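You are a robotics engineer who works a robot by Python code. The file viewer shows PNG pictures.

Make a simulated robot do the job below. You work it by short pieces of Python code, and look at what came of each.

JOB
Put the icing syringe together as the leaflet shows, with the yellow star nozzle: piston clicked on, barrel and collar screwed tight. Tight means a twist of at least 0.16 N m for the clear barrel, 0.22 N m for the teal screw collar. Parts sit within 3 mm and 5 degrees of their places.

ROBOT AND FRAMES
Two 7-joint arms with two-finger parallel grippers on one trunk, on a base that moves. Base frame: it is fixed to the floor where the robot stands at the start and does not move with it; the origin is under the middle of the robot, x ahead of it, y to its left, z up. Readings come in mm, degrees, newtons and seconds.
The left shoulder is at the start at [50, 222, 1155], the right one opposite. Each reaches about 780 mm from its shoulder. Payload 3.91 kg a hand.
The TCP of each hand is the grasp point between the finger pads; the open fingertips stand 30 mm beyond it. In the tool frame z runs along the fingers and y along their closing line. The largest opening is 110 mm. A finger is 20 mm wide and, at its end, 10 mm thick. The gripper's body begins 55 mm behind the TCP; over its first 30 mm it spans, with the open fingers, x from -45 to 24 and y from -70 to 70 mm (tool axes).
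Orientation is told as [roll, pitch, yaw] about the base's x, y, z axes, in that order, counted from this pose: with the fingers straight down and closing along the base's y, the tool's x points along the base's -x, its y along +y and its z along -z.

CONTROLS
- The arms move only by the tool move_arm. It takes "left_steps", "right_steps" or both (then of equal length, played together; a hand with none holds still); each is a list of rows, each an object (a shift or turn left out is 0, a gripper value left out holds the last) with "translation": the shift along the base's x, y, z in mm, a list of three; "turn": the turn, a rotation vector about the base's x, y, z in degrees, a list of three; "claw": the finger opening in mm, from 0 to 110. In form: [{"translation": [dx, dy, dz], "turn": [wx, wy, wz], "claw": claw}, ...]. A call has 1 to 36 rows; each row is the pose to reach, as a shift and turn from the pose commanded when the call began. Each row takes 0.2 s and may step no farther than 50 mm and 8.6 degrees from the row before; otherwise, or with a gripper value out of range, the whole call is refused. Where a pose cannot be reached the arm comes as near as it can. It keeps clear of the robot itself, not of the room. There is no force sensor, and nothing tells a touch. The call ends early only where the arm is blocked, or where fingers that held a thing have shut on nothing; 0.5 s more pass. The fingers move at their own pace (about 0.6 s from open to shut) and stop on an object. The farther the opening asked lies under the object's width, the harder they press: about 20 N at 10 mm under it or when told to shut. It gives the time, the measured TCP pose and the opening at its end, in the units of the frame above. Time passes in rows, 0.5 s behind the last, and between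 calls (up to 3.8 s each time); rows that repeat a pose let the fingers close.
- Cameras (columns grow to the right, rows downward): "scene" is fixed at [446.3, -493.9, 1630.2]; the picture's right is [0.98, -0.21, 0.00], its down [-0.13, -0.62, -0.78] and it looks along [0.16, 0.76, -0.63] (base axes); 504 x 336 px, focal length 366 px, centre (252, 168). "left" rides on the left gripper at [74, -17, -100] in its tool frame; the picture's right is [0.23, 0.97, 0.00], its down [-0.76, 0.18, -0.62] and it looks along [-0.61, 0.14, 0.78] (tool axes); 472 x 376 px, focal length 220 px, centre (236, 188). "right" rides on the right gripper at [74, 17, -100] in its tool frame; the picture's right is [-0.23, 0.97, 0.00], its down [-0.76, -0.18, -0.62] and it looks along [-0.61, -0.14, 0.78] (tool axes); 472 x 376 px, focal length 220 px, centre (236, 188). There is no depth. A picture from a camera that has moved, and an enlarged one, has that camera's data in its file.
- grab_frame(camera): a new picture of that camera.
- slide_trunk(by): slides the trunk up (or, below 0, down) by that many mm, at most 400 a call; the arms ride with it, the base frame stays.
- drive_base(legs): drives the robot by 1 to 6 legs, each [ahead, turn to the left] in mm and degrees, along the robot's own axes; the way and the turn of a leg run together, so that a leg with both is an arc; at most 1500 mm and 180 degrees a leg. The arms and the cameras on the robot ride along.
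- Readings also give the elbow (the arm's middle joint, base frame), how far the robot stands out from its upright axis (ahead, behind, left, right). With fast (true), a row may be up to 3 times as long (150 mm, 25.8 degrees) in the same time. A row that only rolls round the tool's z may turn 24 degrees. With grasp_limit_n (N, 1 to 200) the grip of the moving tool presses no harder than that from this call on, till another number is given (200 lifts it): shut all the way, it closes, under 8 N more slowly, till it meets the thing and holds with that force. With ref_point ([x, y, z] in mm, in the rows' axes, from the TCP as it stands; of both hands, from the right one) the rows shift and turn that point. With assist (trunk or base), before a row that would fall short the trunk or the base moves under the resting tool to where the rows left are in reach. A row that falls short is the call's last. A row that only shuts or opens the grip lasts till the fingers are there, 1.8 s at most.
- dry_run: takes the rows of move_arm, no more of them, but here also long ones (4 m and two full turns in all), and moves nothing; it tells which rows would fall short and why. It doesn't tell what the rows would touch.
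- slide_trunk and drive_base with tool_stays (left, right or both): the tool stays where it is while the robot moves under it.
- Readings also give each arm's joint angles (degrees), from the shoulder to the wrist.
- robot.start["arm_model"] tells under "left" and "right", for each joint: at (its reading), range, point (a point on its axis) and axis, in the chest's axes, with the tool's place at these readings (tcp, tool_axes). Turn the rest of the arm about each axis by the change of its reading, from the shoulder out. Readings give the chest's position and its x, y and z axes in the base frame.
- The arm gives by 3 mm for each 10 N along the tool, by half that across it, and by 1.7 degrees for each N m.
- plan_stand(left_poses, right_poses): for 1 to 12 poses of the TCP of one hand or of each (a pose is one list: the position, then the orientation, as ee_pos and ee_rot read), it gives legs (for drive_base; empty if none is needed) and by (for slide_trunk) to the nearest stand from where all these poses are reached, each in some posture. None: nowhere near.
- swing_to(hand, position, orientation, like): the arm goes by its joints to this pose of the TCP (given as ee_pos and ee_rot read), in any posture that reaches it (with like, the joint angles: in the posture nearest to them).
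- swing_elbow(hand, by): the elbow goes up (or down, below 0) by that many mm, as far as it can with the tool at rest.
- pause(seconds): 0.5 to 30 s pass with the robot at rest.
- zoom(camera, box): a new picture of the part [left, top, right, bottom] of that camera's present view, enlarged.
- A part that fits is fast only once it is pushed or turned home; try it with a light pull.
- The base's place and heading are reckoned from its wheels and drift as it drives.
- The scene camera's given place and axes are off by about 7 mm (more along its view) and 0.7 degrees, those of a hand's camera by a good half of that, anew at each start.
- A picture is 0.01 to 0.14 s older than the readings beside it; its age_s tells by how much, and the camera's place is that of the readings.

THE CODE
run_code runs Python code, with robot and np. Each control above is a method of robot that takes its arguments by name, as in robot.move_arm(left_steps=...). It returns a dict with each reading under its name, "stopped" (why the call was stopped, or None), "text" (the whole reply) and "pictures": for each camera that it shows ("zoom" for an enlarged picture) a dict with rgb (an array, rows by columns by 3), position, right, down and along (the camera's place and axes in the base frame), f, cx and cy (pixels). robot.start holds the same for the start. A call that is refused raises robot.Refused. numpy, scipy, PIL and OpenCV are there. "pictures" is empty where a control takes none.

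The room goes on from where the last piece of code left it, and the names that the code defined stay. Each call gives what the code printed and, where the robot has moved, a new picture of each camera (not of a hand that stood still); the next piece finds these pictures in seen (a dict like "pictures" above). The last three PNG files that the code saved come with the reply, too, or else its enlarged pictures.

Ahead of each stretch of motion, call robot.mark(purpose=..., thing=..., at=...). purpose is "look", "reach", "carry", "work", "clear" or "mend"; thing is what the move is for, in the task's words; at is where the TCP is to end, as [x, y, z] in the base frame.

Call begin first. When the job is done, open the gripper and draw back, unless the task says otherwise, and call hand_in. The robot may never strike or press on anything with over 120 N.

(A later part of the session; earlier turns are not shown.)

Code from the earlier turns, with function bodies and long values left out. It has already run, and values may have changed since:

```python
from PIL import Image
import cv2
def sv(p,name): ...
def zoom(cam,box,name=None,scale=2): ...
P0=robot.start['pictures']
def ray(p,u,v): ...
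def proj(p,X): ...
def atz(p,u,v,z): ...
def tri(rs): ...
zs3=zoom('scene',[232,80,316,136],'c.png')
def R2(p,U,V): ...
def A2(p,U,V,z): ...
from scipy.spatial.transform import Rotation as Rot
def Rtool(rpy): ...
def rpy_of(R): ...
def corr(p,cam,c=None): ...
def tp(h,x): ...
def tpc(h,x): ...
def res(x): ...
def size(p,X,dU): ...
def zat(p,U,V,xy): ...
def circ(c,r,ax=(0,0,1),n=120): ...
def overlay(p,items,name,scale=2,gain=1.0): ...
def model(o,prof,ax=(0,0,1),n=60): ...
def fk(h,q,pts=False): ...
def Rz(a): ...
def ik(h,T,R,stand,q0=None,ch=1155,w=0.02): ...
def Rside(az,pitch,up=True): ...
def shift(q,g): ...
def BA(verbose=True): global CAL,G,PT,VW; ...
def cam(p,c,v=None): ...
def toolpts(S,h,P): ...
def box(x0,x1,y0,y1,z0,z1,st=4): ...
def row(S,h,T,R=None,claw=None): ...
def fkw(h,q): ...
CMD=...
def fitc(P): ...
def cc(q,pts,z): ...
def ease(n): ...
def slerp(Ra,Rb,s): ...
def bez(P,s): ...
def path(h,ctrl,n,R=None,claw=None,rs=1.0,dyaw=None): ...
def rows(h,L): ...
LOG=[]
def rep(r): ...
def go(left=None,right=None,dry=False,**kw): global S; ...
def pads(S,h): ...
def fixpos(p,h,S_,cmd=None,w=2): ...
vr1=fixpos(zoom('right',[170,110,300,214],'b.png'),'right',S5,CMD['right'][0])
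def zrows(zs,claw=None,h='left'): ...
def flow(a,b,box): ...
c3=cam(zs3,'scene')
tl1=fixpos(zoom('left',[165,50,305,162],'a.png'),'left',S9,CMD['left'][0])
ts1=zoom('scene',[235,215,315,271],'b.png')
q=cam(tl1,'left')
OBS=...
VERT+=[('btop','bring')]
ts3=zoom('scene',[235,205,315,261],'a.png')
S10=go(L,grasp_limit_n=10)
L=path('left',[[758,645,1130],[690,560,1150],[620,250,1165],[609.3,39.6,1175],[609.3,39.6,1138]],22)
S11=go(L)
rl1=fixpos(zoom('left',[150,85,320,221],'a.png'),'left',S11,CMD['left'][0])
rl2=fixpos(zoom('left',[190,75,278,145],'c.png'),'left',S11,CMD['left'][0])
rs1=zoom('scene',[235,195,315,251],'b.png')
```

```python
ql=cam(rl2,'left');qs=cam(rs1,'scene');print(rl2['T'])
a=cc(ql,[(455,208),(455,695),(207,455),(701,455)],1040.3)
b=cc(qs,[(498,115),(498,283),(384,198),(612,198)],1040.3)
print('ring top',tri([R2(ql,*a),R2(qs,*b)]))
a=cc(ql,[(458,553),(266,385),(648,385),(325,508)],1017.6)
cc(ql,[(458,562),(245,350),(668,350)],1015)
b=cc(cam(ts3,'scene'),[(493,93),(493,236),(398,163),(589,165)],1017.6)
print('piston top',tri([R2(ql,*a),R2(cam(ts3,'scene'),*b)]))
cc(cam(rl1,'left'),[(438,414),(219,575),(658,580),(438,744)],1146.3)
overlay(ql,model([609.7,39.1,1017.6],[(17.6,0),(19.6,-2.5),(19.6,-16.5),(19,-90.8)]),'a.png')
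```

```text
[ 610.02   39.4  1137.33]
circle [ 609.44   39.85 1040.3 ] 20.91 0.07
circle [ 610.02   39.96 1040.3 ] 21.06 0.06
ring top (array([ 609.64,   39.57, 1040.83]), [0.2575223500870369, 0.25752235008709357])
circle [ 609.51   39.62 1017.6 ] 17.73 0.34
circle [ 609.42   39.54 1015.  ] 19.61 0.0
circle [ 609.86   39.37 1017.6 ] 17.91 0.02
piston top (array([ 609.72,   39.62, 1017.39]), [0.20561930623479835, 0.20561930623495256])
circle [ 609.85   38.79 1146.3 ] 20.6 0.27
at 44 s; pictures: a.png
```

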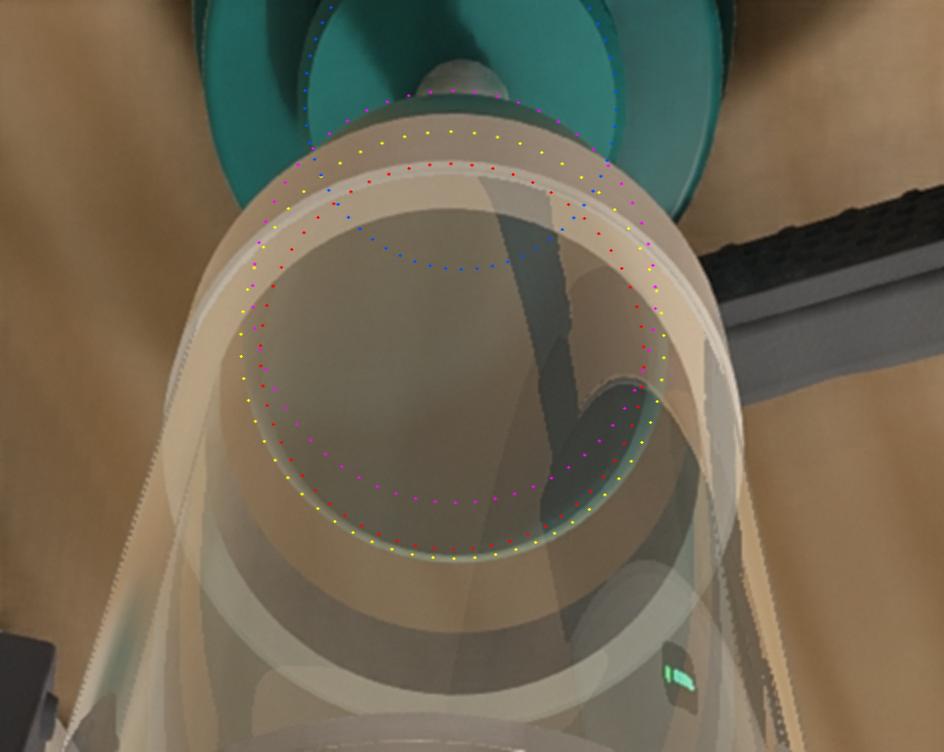

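```python
robot.mark(purpose='carry',thing='clear barrel',at=[609.3,39.6,1033])
S12=go(zrows([1133,1127,1120,1108,1092,1074,1058,1047,1041,1037,1033]))
RB=[160,95,310,215];SB=[235,215,315,271]
def snap(n1='a.png',n2='b.png'): return zoom('right',RB,n1),zoom('scene',SB,n2)
k12=snap()
```

```text
left cmd [ 609.3   39.6 1033. ] dpos [0.6 0.  2.2] drot [ 0.05 -0.13 -0.1 ] grip 47.7 q [94.2, 27.0, -94.1, 78.8, 94.0, -88.6, 160.5]
right cmd [590.76  36.18 916.85] dpos [-0.76 -0.88  0.35] drot [-0.09  0.19  0.01] grip 64.6 q [35.0, 11.9, -60.4, 83.7, -148.7, 20.0, 4.5]
t 47.0 stopped None chest [148.6, 306.8, 1211.5]
at 47 s; pictures: scene, left, a.png, b.png
```

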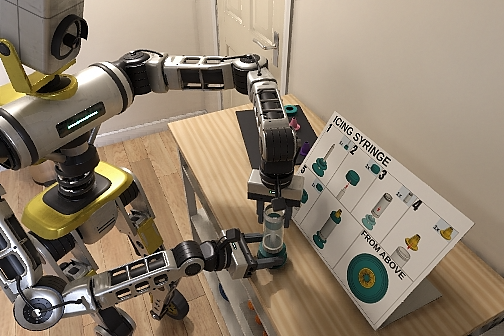

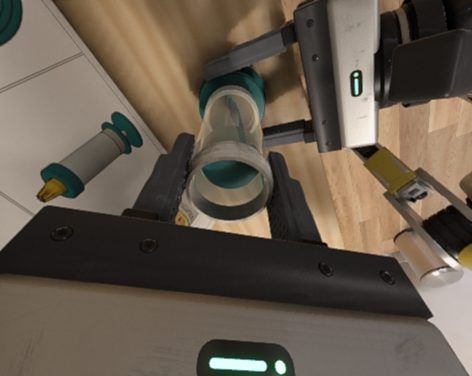

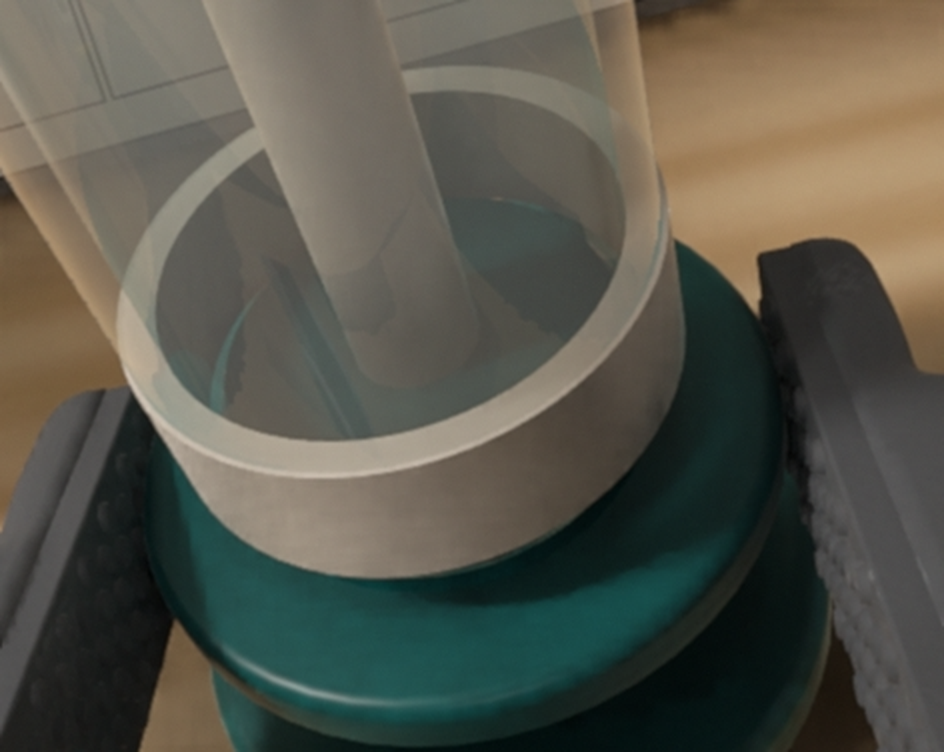

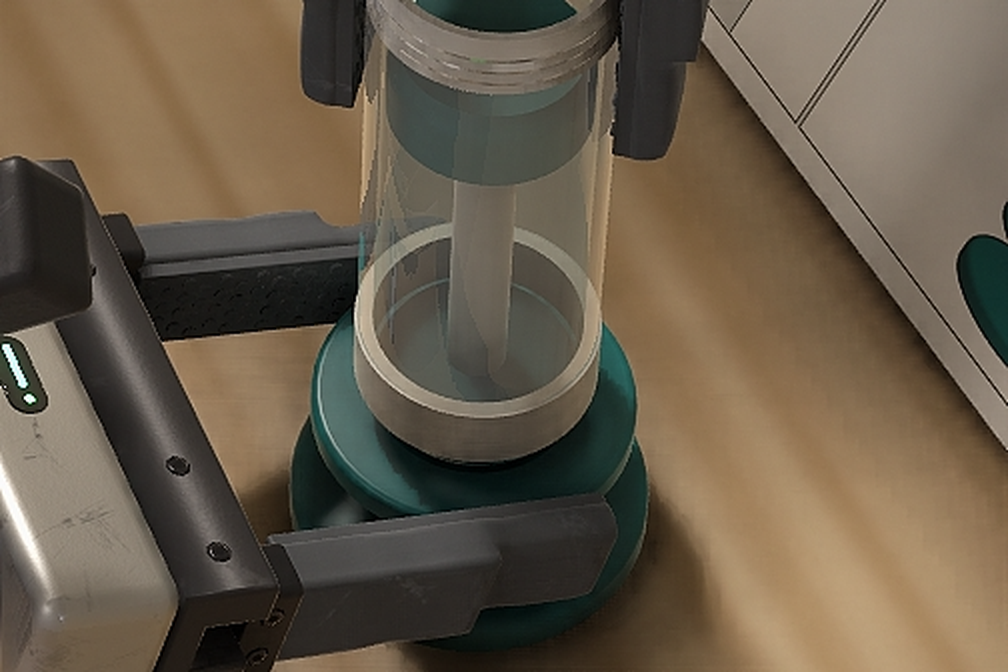

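```python
def rcam(p):
    p=dict(p)
    for k in('position','right','down','along'): p[k]=vr1[k]
    return cam(p,'right')
qr=rcam(k12[0]);qs=cam(k12[1],'scene')
a=cc(rcam(vr1),[(640,250),(360,472),(187,345),(560,402),(603,168)],926.8);b=cc(cam(ts1,'scene'),[(383,352),(571,354),(477,429),(420,292)],926.8)
print('boss',tri([R2(rcam(vr1),*a),R2(cam(ts1,'scene'),*b)]))
a=cc(qr,[(450,91),(625,215),(330,440),(155,320),(540,366)],937);b=cc(qs,[(374,318),(585,320),(479,402),(440,241)],937)
print('ring',tri([R2(qr,*a),R2(qs,*b)]))
for z in(922,923,924,925): cc(qr,[(685,340),(390,579),(230,525),(610,490)],z)
for z in(914,915,916): cc(rcam(vr1),[(677,370),(400,574),(265,528),(590,502)],z)
```

```text
circle [609.49  39.21 926.8 ] 18.68 0.04
circle [609.68  38.77 926.8 ] 18.84 0.0
boss (array([609.85,  39.29, 926.3 ]), [0.12071247107404896, 0.12071247107377486])
circle [610.51  39.7  937.  ] 20.97 0.07
circle [610.    39.35 937.  ] 20.89 0.13
ring (array([610.02,  39.38, 937.28]), [0.19776636821992297, 0.19776636821987156])
circle [610.71  39.53 922.  ] 24.46 0.05
circle [609.79  39.16 923.  ] 24.2 0.05
circle [608.87  38.79 924.  ] 23.94 0.05
circle [607.95  38.42 925.  ] 23.68 0.05
circle [611.11  40.03 914.  ] 20.85 0.24
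circle [610.26  39.68 915.  ] 20.65 0.24
circle [609.41  39.34 916.  ] 20.44 0.24
at 47 s; pictures: none, as the robot has not moved
```

```python
def twist(deg,dz=0,claw=None,step=23.5):
    n=int(np.ceil(abs(deg)/step));T,R=CMD['left']
    return [(T+[0,0,dz*(i+1)/n],Rz(deg*(i+1)/n)@R,claw) for i in range(n)]
robot.mark(purpose='work',thing='clear barrel: screw it on',at=[609.3,39.6,1031])
L=twist(-322,-2);go(L,dry=True)
try: S13=go(L)
except robot.Refused as ex:
    print(ex);S13=go(twist(-322,0))
k13=snap()
print('ring',flow(k12[1],k13[1],[400,370,560,430]),'base',flow(k12[1],k13[1],[305,400,400,520]))
```

```text
left hand would fall short: row 8, 9, 10, 11, 12, 13, 14 (row 8: joint 3, 7 at its end (1 is at the shoulder); short by 1.0 mm and 147.0 degrees; another posture of the arm reaches the last pose; with assist the robot looks for a place from which the rows are in reach)
left cmd [ 609.3   39.6 1031. ] dpos [-0.1  0.1  0.4] drot [ 0.12 -0.07 -0.  ] grip 47.7 q [90.9, 27.1, -89.9, 78.9, 90.5, -90.7, -161.2]
right cmd [590.76  36.18 916.85] dpos [-0.66 -0.88  0.35] drot [-0.09  0.19  0.01] grip 64.6 q [34.8, 11.8, -60.4, 83.3, -148.7, 19.5, 4.2]
t 50.2 stopped None chest [149.7, 308.7, 1214.1]
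ring [-0.32  8.34] base [-0.12  0.26]
at 50 s; pictures: scene, left, a.png, b.png
```

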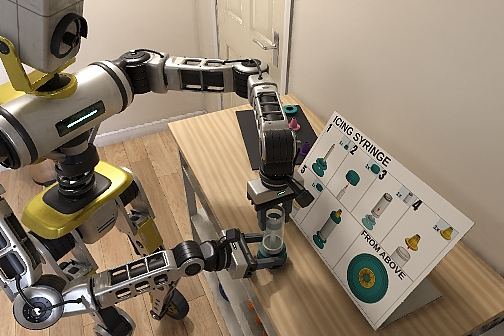

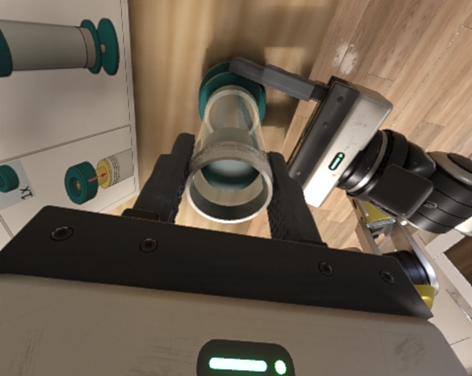

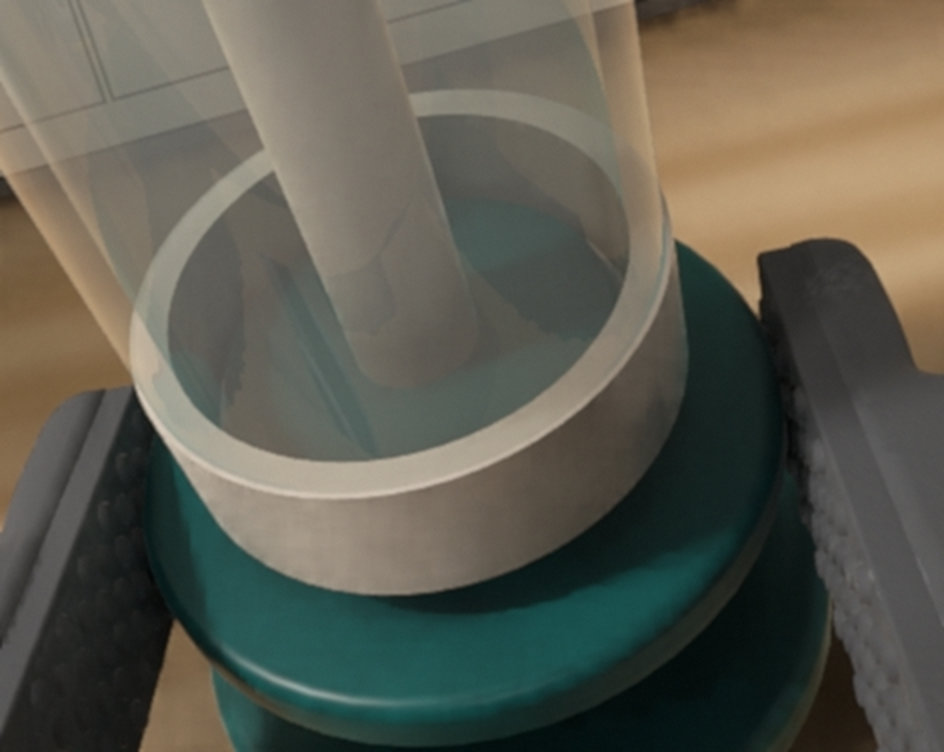

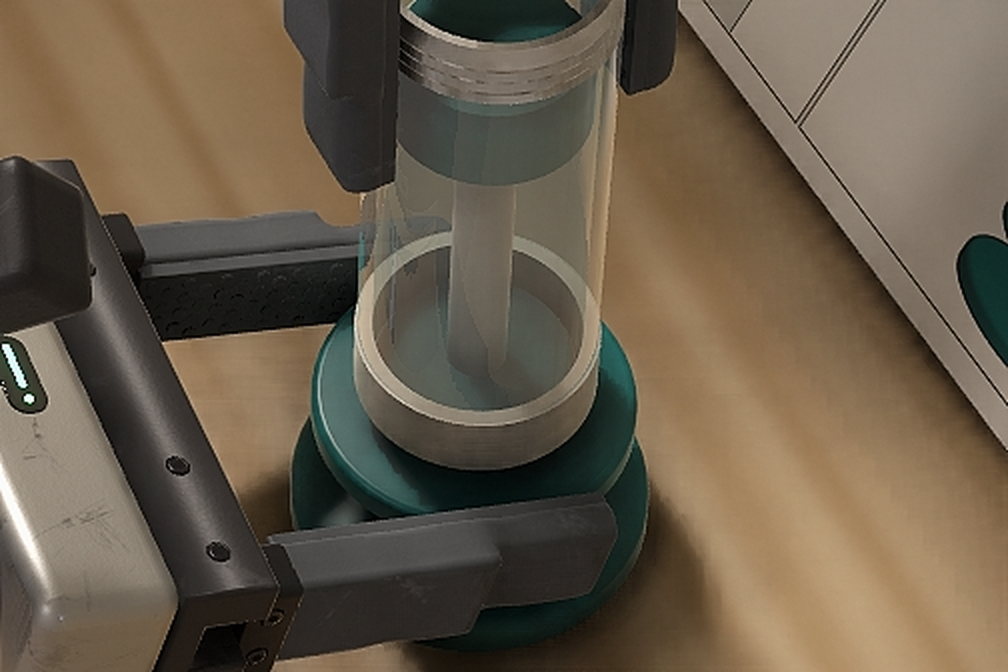

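```python
def regrip(deg,op,z=None):
    T,R=CMD['left'];dz=0 if z is None else z-T[2]
    L=[(T,R,op)]+twist(deg,dz,op);L+=[(L[-1][0],L[-1][1],0)];return L
robot.mark(purpose='work',thing='clear barrel: screw it on',at=[609.3,39.6,1028])
S14=go(regrip(322,60));k14=snap(None,None)
S15=go(twist(-322,-2.9))
k15=snap()
for a,b in((k13,k14),(k14,k15)): print('ring',flow(a[1],b[1],[400,375,560,438]),'top',flow(a[1],b[1],[430,30,580,110]),'base',flow(a[1],b[1],[305,420,380,520]))
```

```text
left cmd [ 609.3   39.6 1031. ] dpos [1.  0.2 0.3] drot [ 0.09 -0.04  0.2 ] grip 47.5 q [93.9, 27.0, -94.3, 78.8, 93.9, -88.3, 160.8]
right cmd [590.76  36.18 916.85] dpos [-0.66 -0.78  0.35] drot [-0.05  0.09  0.2 ] grip 64.6 q [35.0, 11.9, -60.3, 83.7, -148.6, 20.1, 4.3]
t 54.8 stopped None chest [148.7, 307.8, 1212.2]
left cmd [ 609.3   39.6 1028.1] dpos [ 0.4 -0.6  0.7] drot [-0.02  0.1  -0.3 ] grip 47.5 q [90.3, 27.1, -89.7, 78.8, 90.3, -90.6, -161.6]
right cmd [590.76  36.18 916.85] dpos [-0.56 -0.88  0.35] drot [-0.09  0.19 -0.09] grip 64.6 q [34.8, 11.8, -60.5, 83.2, -148.6, 19.5, 4.2]
t 58.1 stopped None chest [147.7, 308.4, 1214.8]
ring [-0.15 -0.59] top [-3.16 -0.47] base [ 0.03 -0.17]
ring [0.58 9.2 ] top [ 2.61 10.39] base [0.8  0.74]
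at 58 s; pictures: scene, left, a.png, b.png
```

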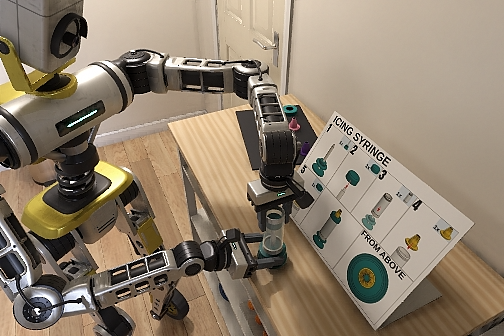

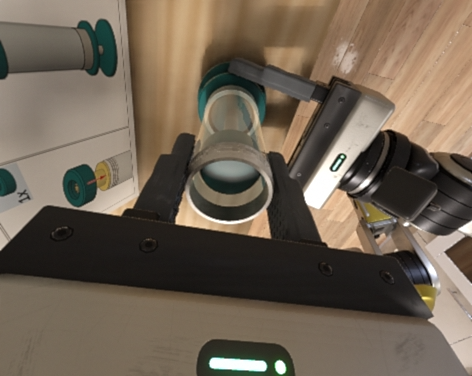

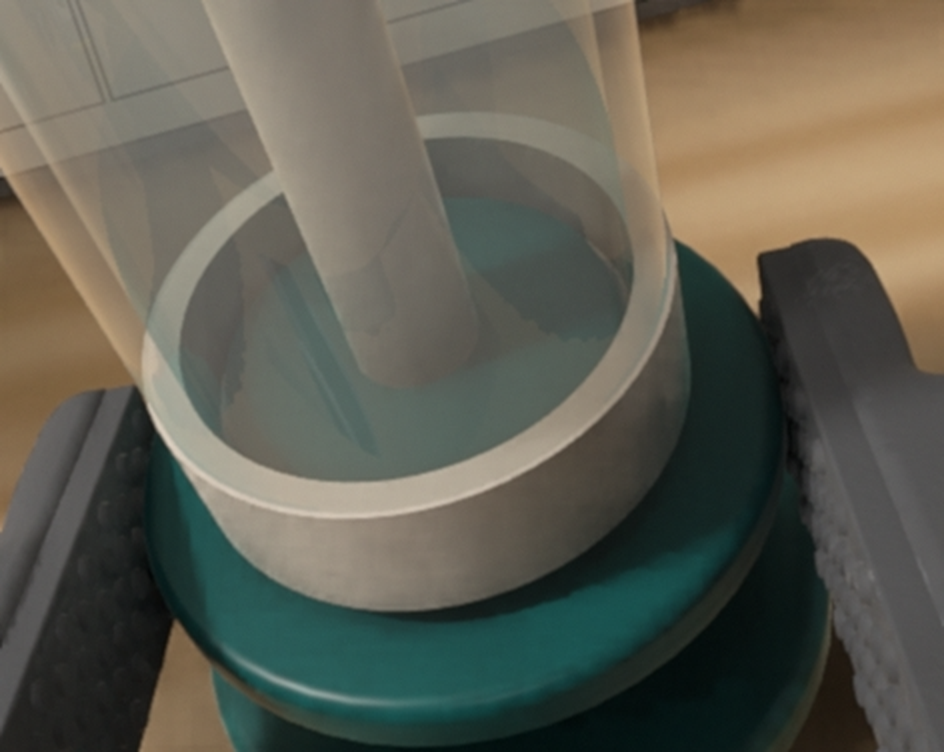

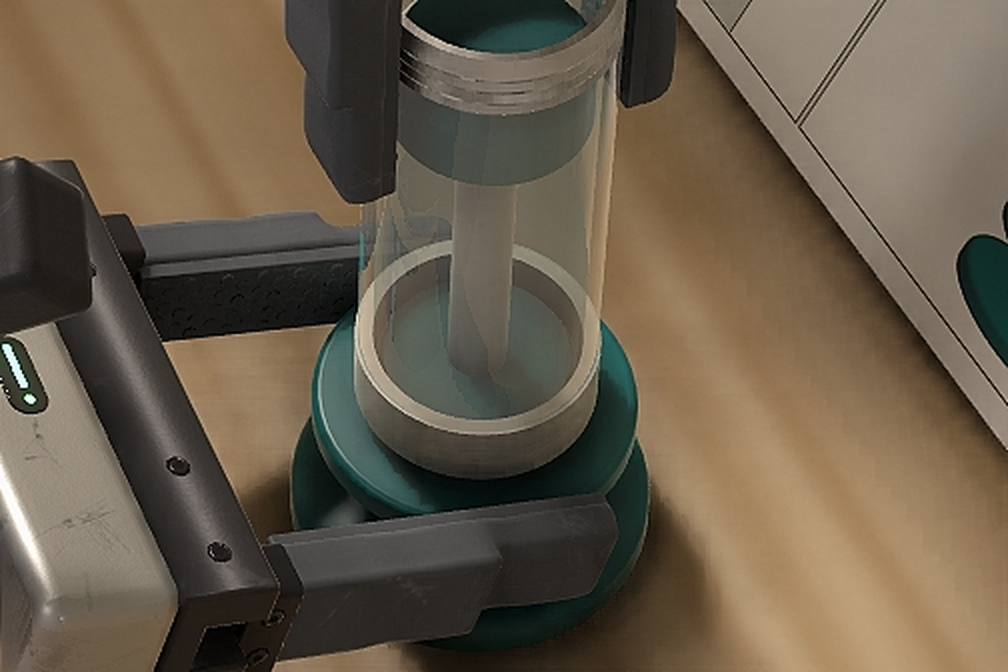

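```python
robot.mark(purpose='work',thing='clear barrel: screw it tight',at=[609.3,39.6,1026])
S16=go(regrip(322,60));k16=snap(None,None)
TILES=[[0,10,160,138],[312,0,472,128],[0,140,120,236],[350,110,472,207]]
LA=np.array([675,219,880.]);LB=np.array([770,-187,880.]);LC=np.array([815,250,1142.]);LN=np.cross(LB-LA,LC-LA);LN/=np.linalg.norm(LN)
def tiles(): return [zoom('right',b) for b in TILES]
def prep(p):
    g=cv2.cvtColor(p['rgb'],cv2.COLOR_RGB2GRAY).astype(np.float32);g=cv2.GaussianBlur(g,(0,0),1.2);m=cv2.GaussianBlur(g,(0,0),12)
    return np.clip(128+160*(g-m)/(m+10),0,255).astype(np.uint8)
def give(A,B,vis=False):
    J=[];y=[];T=CMD['right'][0]
    for a,b in zip(A,B):
        q=rcam(a);ga,gb=prep(a),prep(b)
        f=cv2.goodFeaturesToTrack(ga,120,.04,12,blockSize=9)
        f2,st,er=cv2.calcOpticalFlowPyrLK(ga,gb,f,None,winSize=(31,31),maxLevel=2)
        for u,v,s_ in zip(f[:,0],f2[:,0],st[:,0]):
            if not s_ or min(u)<18 or u[0]>454 or u[1]>358: continue
            o,d=ray(q,*(u+.5));t1=(880-o[2])/d[2];t2=((LA-o)@LN)/(d@LN);X=o+t2*d
            if not(0<t2<t1 and (X-LA)@(LB-LA)>0): X=o+t1*d
            e=1e-3;p0=proj(q,X)[0]
            J.append(np.array([(proj(q,X-e*w)[0]-p0)/e for w in np.eye(3)]+[(proj(q,X-e*np.radians(1)*np.cross(w,X-T))[0]-p0)/e for w in np.eye(3)]).T);y.append(v-u)
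    J=np.array(J);y=np.array(y);w=np.ones(len(y))
    for i in range(25):
        x=np.linalg.lstsq((J*w[:,None,None]).reshape(-1,6),(y*w[:,None]).ravel(),rcond=None)[0]
        r=np.linalg.norm(J@x-y,axis=1);w=1/np.sqrt(1+(r/.15)**2)
    return x,len(y),round(float(np.median(r)),2)
REF=tiles();print(give(REF,tiles()))
S17=go(twist(-188,-1.6));print(give(REF,tiles()))
k17=snap()
print('top',flow(k16[1],k17[1],[430,40,580,120]))
```

```text
left cmd [ 609.3   39.6 1028.1] dpos [ 0.5 -1.   0.2] drot [ 0.13  0.05 -0.1 ] grip 47.3 q [93.3, 26.9, -94.0, 78.6, 93.4, -88.3, 160.5]
right cmd [590.76  36.18 916.85] dpos [-0.66 -0.88  0.35] drot [-0.09  0.19  0.01] grip 64.6 q [35.0, 11.8, -60.3, 83.6, -148.5, 20.0, 4.3]
t 62.5 stopped None chest [149.3, 308.4, 1211.9]
(array([-0.,  0.,  0., -0.,  0., -0.]), 64, 0.02)
left cmd [ 609.3   39.6 1026.5] dpos [0.6 0.4 0.3] drot [-0.03  0.14 -0.  ] grip 47.3 q [91.6, 27.1, -91.6, 78.7, 91.7, -89.3, -27.6]
right cmd [590.76  36.18 916.85] dpos [-0.56 -0.88  0.45] drot [-0.06  0.19  0.  ] grip 64.6 q [34.9, 11.8, -60.2, 83.6, -148.7, 20.1, 4.3]
t 64.5 stopped None chest [149.3, 308.4, 1212.2]
(array([ 0.01, -0.06,  0.03,  0.  ,  0.03, -0.1 ]), 64, 0.21)
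top [-1.2  5.9]
at 65 s; pictures: scene, left, a.png, b.png
```

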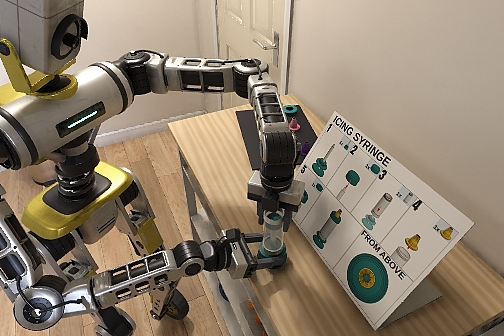

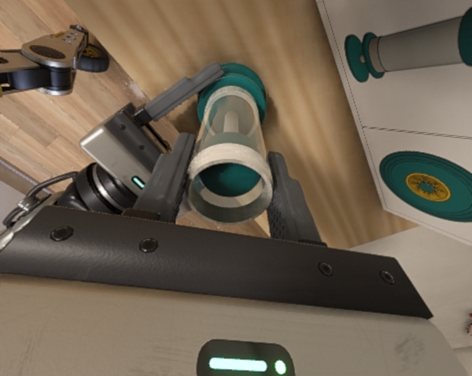

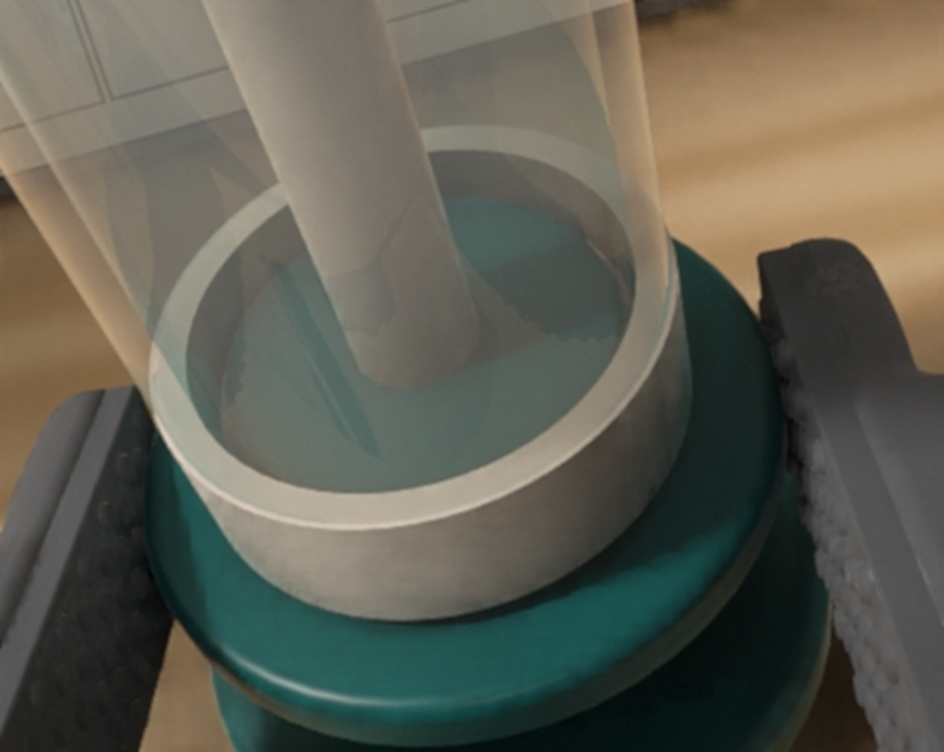

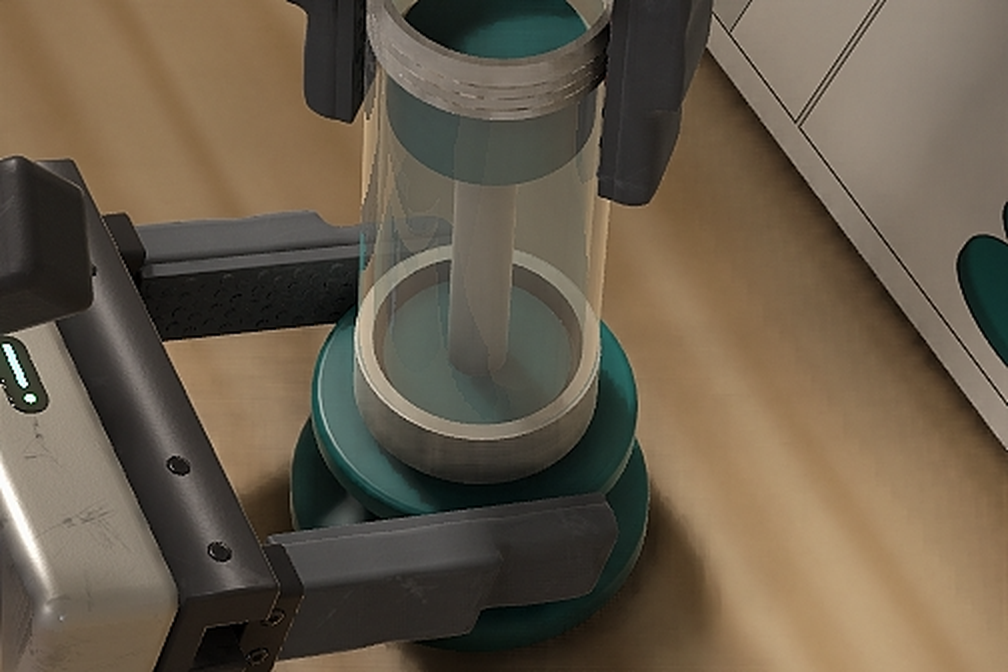

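```python
def lyaw(r):
    e1=np.degrees(Rot.from_matrix(Rtool(r['left_ee_rot'])@CMD['left'][1].T).as_rotvec())[2]
    p=robot.grab_frame(camera='left')['pictures']['left'];M=np.stack([p['right'],p['down'],p['along']],1)
    M0=Rtool([0,0,0.06]).T@np.stack([P0['left'][k] for k in('right','down','along')],1)
    e2=np.degrees(Rot.from_matrix(M@M0.T@CMD['left'][1].T).as_rotvec())[2]
    return round(e1,2),round(e2,2)
print(lyaw(S17));kp=k17
for i in range(5):
    r=go(twist(-22,-.18,step=11));g=give(REF,tiles());ly=lyaw(r);k=snap()
    d=flow(kp[0],k[0],[250,470,520,540]);kp=k
    print('>>',i,g,ly,'ring',d)
    if g[0][5]<-.3 or np.mean(ly)>.35 or d[1]<.5: break
```

```text
(np.float64(-0.0), np.float64(-0.03))
left cmd [ 609.3    39.6  1026.32] dpos [0.6  0.3  0.28] drot [-0.03  0.22  0.1 ] grip 47.3 q [91.3, 27.1, -91.7, 78.6, 91.6, -89.1, -49.4]
right cmd [590.76  36.18 916.85] dpos [-0.56 -0.98  0.35] drot [-0.09  0.19 -0.09] grip 64.6 q [34.8, 11.8, -60.4, 83.2, -148.6, 19.6, 4.2]
t 65.3 stopped None chest [148.9, 307.9, 1214.5]
>> 0 (array([ 0.06, -0.13,  0.01, -0.01,  0.  , -0.09]), 64, 0.14) (np.float64(0.1), np.float64(0.16)) ring [0.48 1.27]
left cmd [ 609.3    39.6  1026.14] dpos [0.5  0.3  0.26] drot [ 0.05  0.22 -0.1 ] grip 47.3 q [90.7, 27.1, -90.7, 78.6, 90.8, -89.7, -71.6]
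right cmd [590.76  36.18 916.85] dpos [-0.56 -0.98  0.35] drot [-0.09  0.19 -0.09] grip 64.6 q [34.8, 11.8, -60.4, 83.3, -148.6, 19.6, 4.2]
t 66.1 stopped None chest [148.9, 307.9, 1214.3]
>> 1 (array([ 0.05, -0.11, -0.02, -0.01, -0.01, -0.08]), 64, 0.16) (np.float64(-0.1), np.float64(-0.11)) ring [0.8  1.27]
left cmd [ 609.3    39.6  1025.96] dpos [ 0.5  -1.2   0.04] drot [0.13 0.18 0.1 ] grip 47.3 q [91.3, 27.0, -91.6, 78.6, 91.5, -89.4, -93.4]
right cmd [590.76  36.18 916.85] dpos [-0.56 -0.88  0.35] drot [-0.09  0.19 -0.09] grip 64.6 q [34.7, 11.7, -60.1, 83.5, -148.5, 19.9, 3.9]
t 66.8 stopped None chest [148.3, 308.6, 1212.3]
>> 2 (array([ 0.01, -0.04, -0.02, -0.02, -0.01, -0.09]), 64, 0.14) (np.float64(0.1), np.float64(0.22)) ring [0.76 1.39]
left cmd [ 609.3    39.6  1025.78] dpos [ 0.5  -1.2   0.12] drot [ 0.05  0.09 -0.  ] grip 47.3 q [90.7, 27.0, -90.5, 78.5, 90.8, -90.0, -115.5]
right cmd [590.76  36.18 916.85] dpos [-0.56 -0.88  0.35] drot [-0.09  0.19 -0.09] grip 64.6 q [34.7, 11.7, -60.1, 83.5, -148.5, 19.9, 3.9]
t 67.5 stopped None chest [148.4, 308.6, 1212.3]
>> 3 (array([ 0.01, -0.03, -0.01, -0.01,  0.  , -0.09]), 64, 0.15) (np.float64(-0.0), np.float64(-0.03)) ring [0.57 1.31]
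left cmd [ 609.3   39.6 1025.6] dpos [ 0.  -1.2  0.1] drot [ 0.14 -0.02 -0.1 ] grip 47.3 q [90.3, 27.0, -90.5, 78.8, 90.3, -89.9, -137.5]
right cmd [590.76  36.18 916.85] dpos [-0.86 -0.78  0.35] drot [-0.1   0.08 -0.09] grip 64.6 q [34.6, 11.7, -60.3, 83.1, -148.4, 19.3, 3.7]
t 68.3 stopped None chest [148.7, 307.7, 1215.5]
>> 4 (array([ 0.06,  0.19, -0.1 ,  0.01, -0.06, -0.03]), 64, 0.46) (np.float64(-0.1), np.float64(-0.24)) ring [0.57 1.57]
at 68 s; pictures: scene, left, a.png, b.png
```

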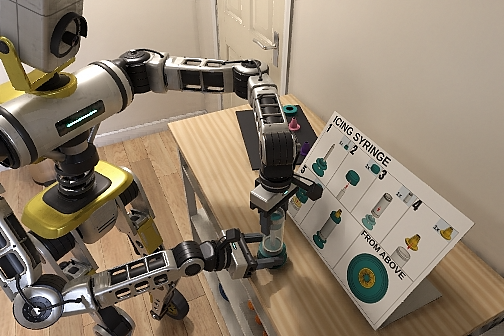

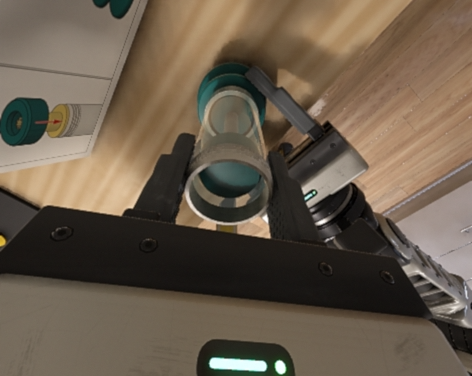

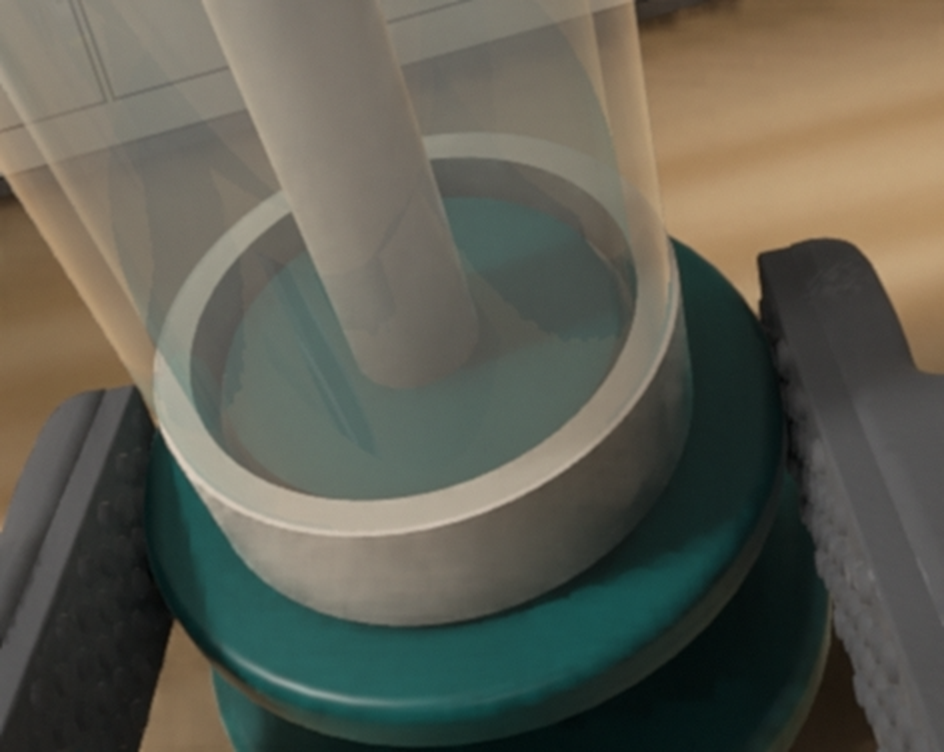

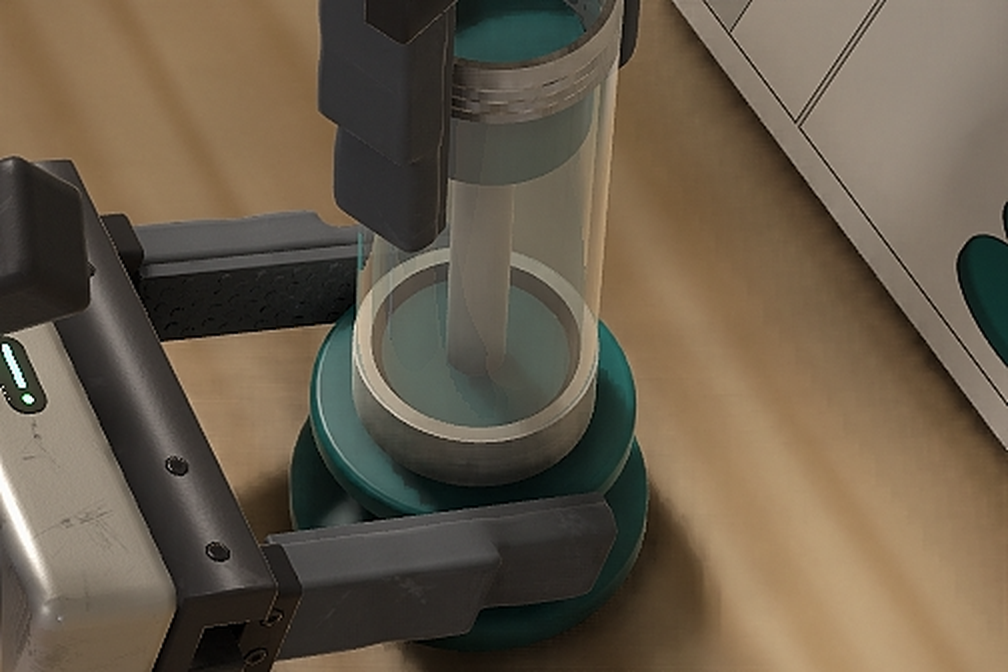

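```python
robot.mark(purpose='work',thing='clear barrel: screw it tight',at=[609.3,39.6,1024.5])
S18=go(regrip(230,60),grasp_limit_n=9);kp=k18=snap(None,None);REF=tiles()
for i,a in enumerate((70,46,40,23,23)):
    r=go(twist(-a,-a/120));g=give(REF,tiles());ly=lyaw(r);k=snap()
    d=flow(kp[0],k[0],[250,470,520,550]);kp=k
    print('>>',i,g,ly,'ring',d,'turned about',d[1]/.061)
    if g[0][5]<-.3 or np.mean(ly)>.35 or d[1]/.061<a-15: break
```

```text
left cmd [ 609.3   39.6 1025.6] dpos [ 0.5 -0.8  0.2] drot [ 0.1  -0.01  0.2 ] grip 47.6 q [93.5, 27.0, -94.8, 78.8, 93.6, -87.6, 92.8]
right cmd [590.76  36.18 916.85] dpos [-0.66 -0.58  0.35] drot [-0.13  0.08 -0.08] grip 64.6 q [34.8, 11.7, -60.1, 83.7, -148.4, 20.1, 3.8]
t 72.1 stopped None chest [148.8, 308.4, 1212.1]
left cmd [ 609.3    39.6  1025.02] dpos [ 0.9  -1.9  -0.42] drot [-0.16 -0.15  0.  ] grip 47.6 q [91.9, 27.2, -92.6, 79.0, 91.9, -88.6, 22.7]
right cmd [590.76  36.18 916.85] dpos [-0.56 -0.88  0.35] drot [-0.15  0.18 -0.08] grip 64.6 q [34.7, 11.7, -60.1, 83.5, -148.5, 20.0, 3.8]
t 73.1 stopped None chest [147.9, 309.3, 1213.0]
>> 0 (array([ 0.25, -0.12, -0.04, -0.03,  0.02, -0.06]), 84, 0.59) (np.float64(0.0), np.float64(-0.03)) ring [2.04 4.09] turned about 67.047119140625
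left cmd [ 609.3    39.6  1024.63] dpos [ 0.9  -2.1  -0.33] drot [-0.18  0.1   0.1 ] grip 47.6 q [91.7, 27.2, -92.1, 78.9, 91.7, -88.8, -23.1]
right cmd [590.76  36.18 916.85] dpos [-0.56 -0.98  0.35] drot [-0.12  0.18 -0.09] grip 64.6 q [34.6, 11.6, -59.9, 83.7, -148.7, 20.3, 3.9]
t 73.9 stopped None chest [149.2, 308.4, 1212.2]
>> 1 (array([ 0.14, -0.32,  0.03, -0.01,  0.03, -0.17]), 85, 0.3) (np.float64(0.1), np.float64(0.17)) ring [1.59 2.64] turned about 43.254414542776644
left cmd [ 609.3   39.6 1024.3] dpos [ 0.5 -2.   0. ] drot [-0.07  0.19  0.3 ] grip 47.7 q [91.1, 27.2, -91.2, 78.8, 91.3, -89.4, -63.2]
right cmd [590.76  36.18 916.85] dpos [-0.86 -0.98  0.35] drot [-0.09 -0.02 -0.29] grip 64.6 q [34.3, 11.5, -59.5, 83.8, -149.2, 20.4, 4.0]
t 74.9 stopped None chest [149.2, 308.4, 1212.1]
>> 2 (array([-0.23, -0.45,  0.08, -0.  , -0.06, -0.39]), 85, 0.57) (np.float64(0.3), np.float64(0.22)) ring [0.74 1.67] turned about 27.379270459784838
at 75 s; pictures: scene, left, a.png, b.png
```

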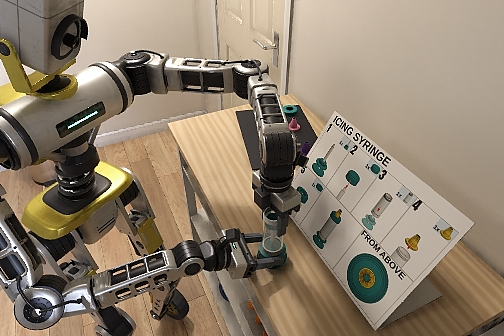

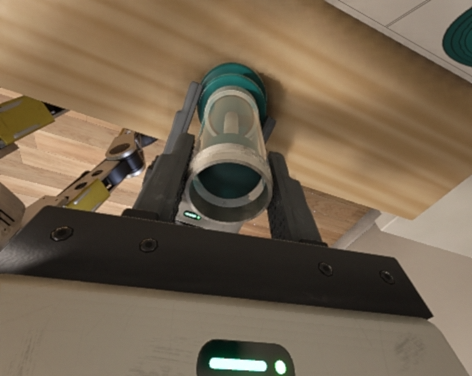

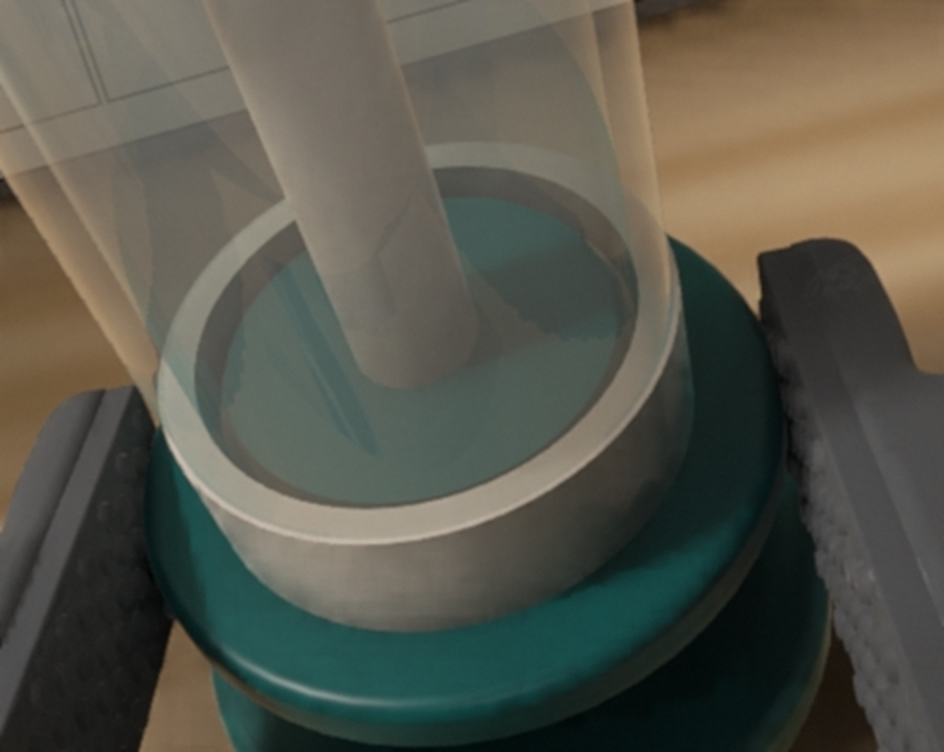

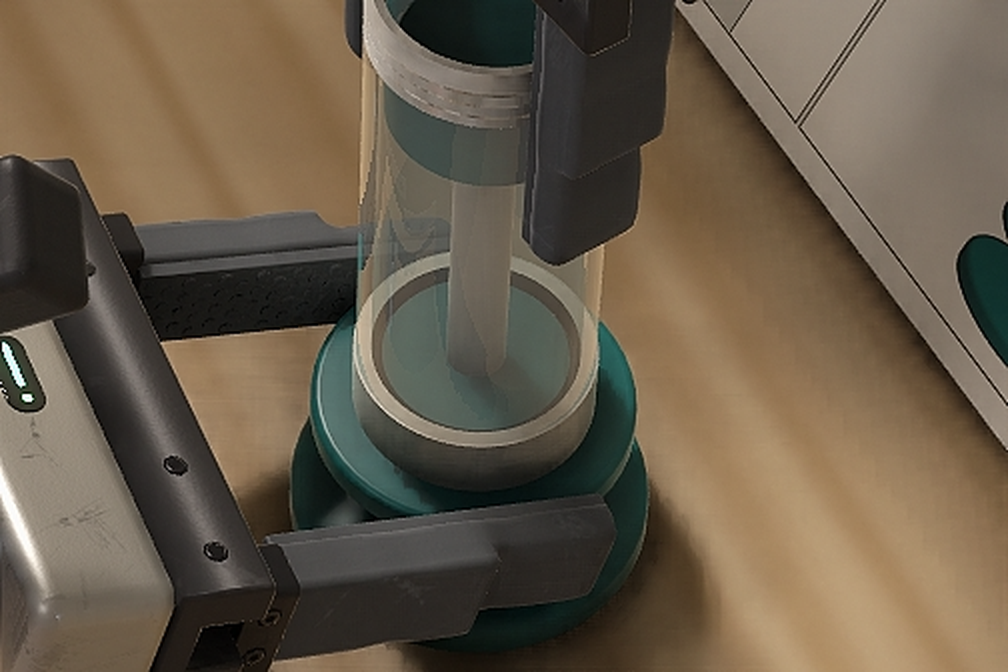

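```python
r=go(twist(-8,0,claw=0,step=4),grasp_limit_n=13);g=give(REF,tiles());ly=lyaw(r);k=snap(None,None)
d=flow(kp[0],k[0],[250,470,520,550]);kp=k
print('>>',g,ly,'ring',d,'turned about',d[1]/.061)
```

```text
left cmd [ 609.3   39.6 1024.3] dpos [ 1.1 -2.1  0. ] drot [-0.05  0.19  0.2 ] grip 47.6 q [90.9, 27.1, -90.9, 78.6, 91.1, -89.6, -71.3]
right cmd [590.76  36.18 916.85] dpos [-0.86 -1.08  0.35] drot [-0.13  0.08 -0.38] grip 64.6 q [34.2, 11.5, -59.4, 83.9, -149.3, 20.5, 4.1]
t 75.7 stopped None chest [149.2, 308.4, 1212.1]
>> (array([-0.8 , -1.08,  0.33, -0.07, -0.05, -0.49]), 85, 0.72) (np.float64(0.2), np.float64(0.22)) ring [0.07 0.08] turned about 1.3702892866290983
at 76 s; pictures: scene, left, 225_zoom.png, 227_zoom.png, 228_zoom.png
```

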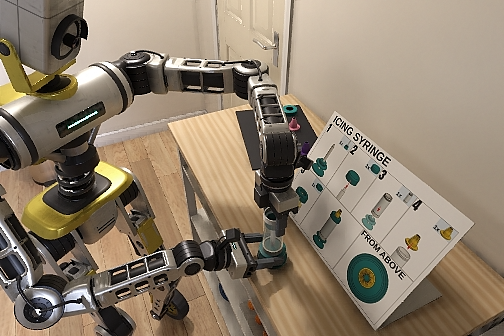

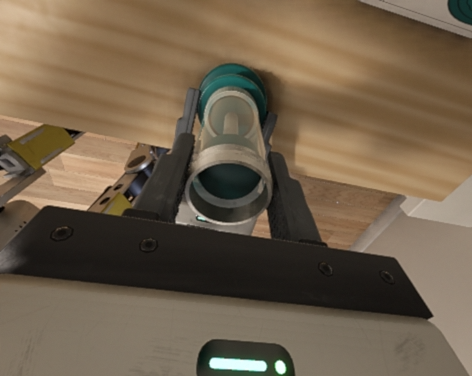

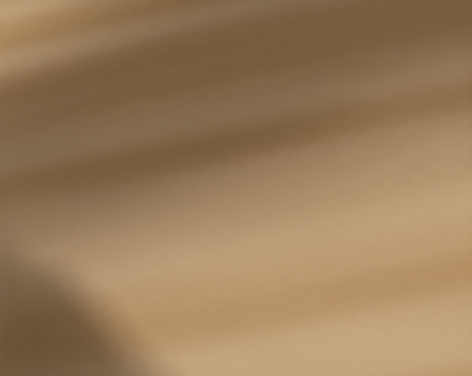

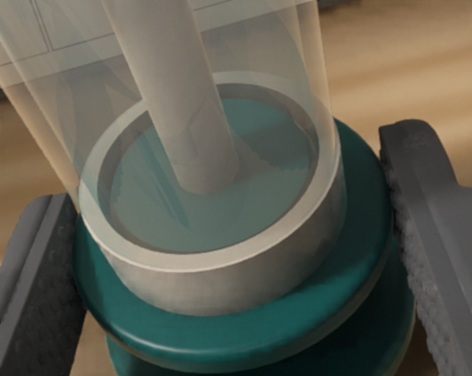

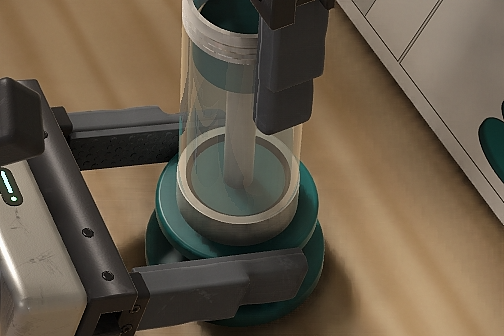

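```python
LBX=[186,135,276,207]
m1=zoom('left',LBX);m1r=zoom('right',[205,150,295,222])
def enh(p,n,k=4):
    g=cv2.cvtColor(p['rgb'],cv2.COLOR_RGB2GRAY).astype(np.float32);g=cv2.GaussianBlur(g,(0,0),.8);m=cv2.GaussianBlur(g,(0,0),8)
    Image.fromarray(cv2.resize(np.clip(128+k*(g-m),0,255).astype(np.uint8),None,fx=2,fy=2,interpolation=cv2.INTER_CUBIC)).save(n)
enh(m1,'a.png',6);enh(m1r,'b.png',10)
print(S18['pictures'].keys())
for c,r_ in LOG[-14:]: print(r_['time_s'],r_['right_ee_rot'],r_['left_ee_rot'],rpy_of(c['left'][1])[2].round(2))
```

```text
dict_keys([])
54.8 [0.1, 72.9, -169.7] [0.0, -0.1, 65.2] 65.0
58.1 [0.2, 72.8, -169.9] [0.1, 0.0, 102.7] 103.0
62.5 [0.2, 72.8, -169.8] [0.1, -0.1, 64.9] 65.0
64.5 [0.1, 72.8, -169.9] [-0.1, -0.1, -123.0] -123.0
65.3 [0.2, 72.8, -169.9] [-0.1, -0.2, -144.9] -145.0
66.1 [0.2, 72.8, -169.9] [-0.1, -0.2, -167.1] -167.0
66.8 [0.2, 72.8, -169.9] [-0.1, -0.2, 171.1] 171.0
67.5 [0.2, 72.8, -169.9] [0.0, -0.1, 149.0] 149.0
68.3 [0.3, 72.9, -169.8] [-0.1, -0.1, 126.9] 127.0
72.1 [0.4, 72.9, -169.7] [0.1, 0.0, -2.8] -3.0
73.1 [0.4, 72.8, -169.7] [0.1, -0.2, -73.0] -73.0
73.9 [0.3, 72.8, -169.8] [0.0, -0.2, -118.9] -119.0
74.9 [0.3, 73.0, -170.0] [0.0, -0.2, -158.7] -159.0
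75.7 [0.4, 72.9, -170.0] [0.0, -0.2, -166.8] -167.0
at 76 s; pictures: a.png, b.png
```

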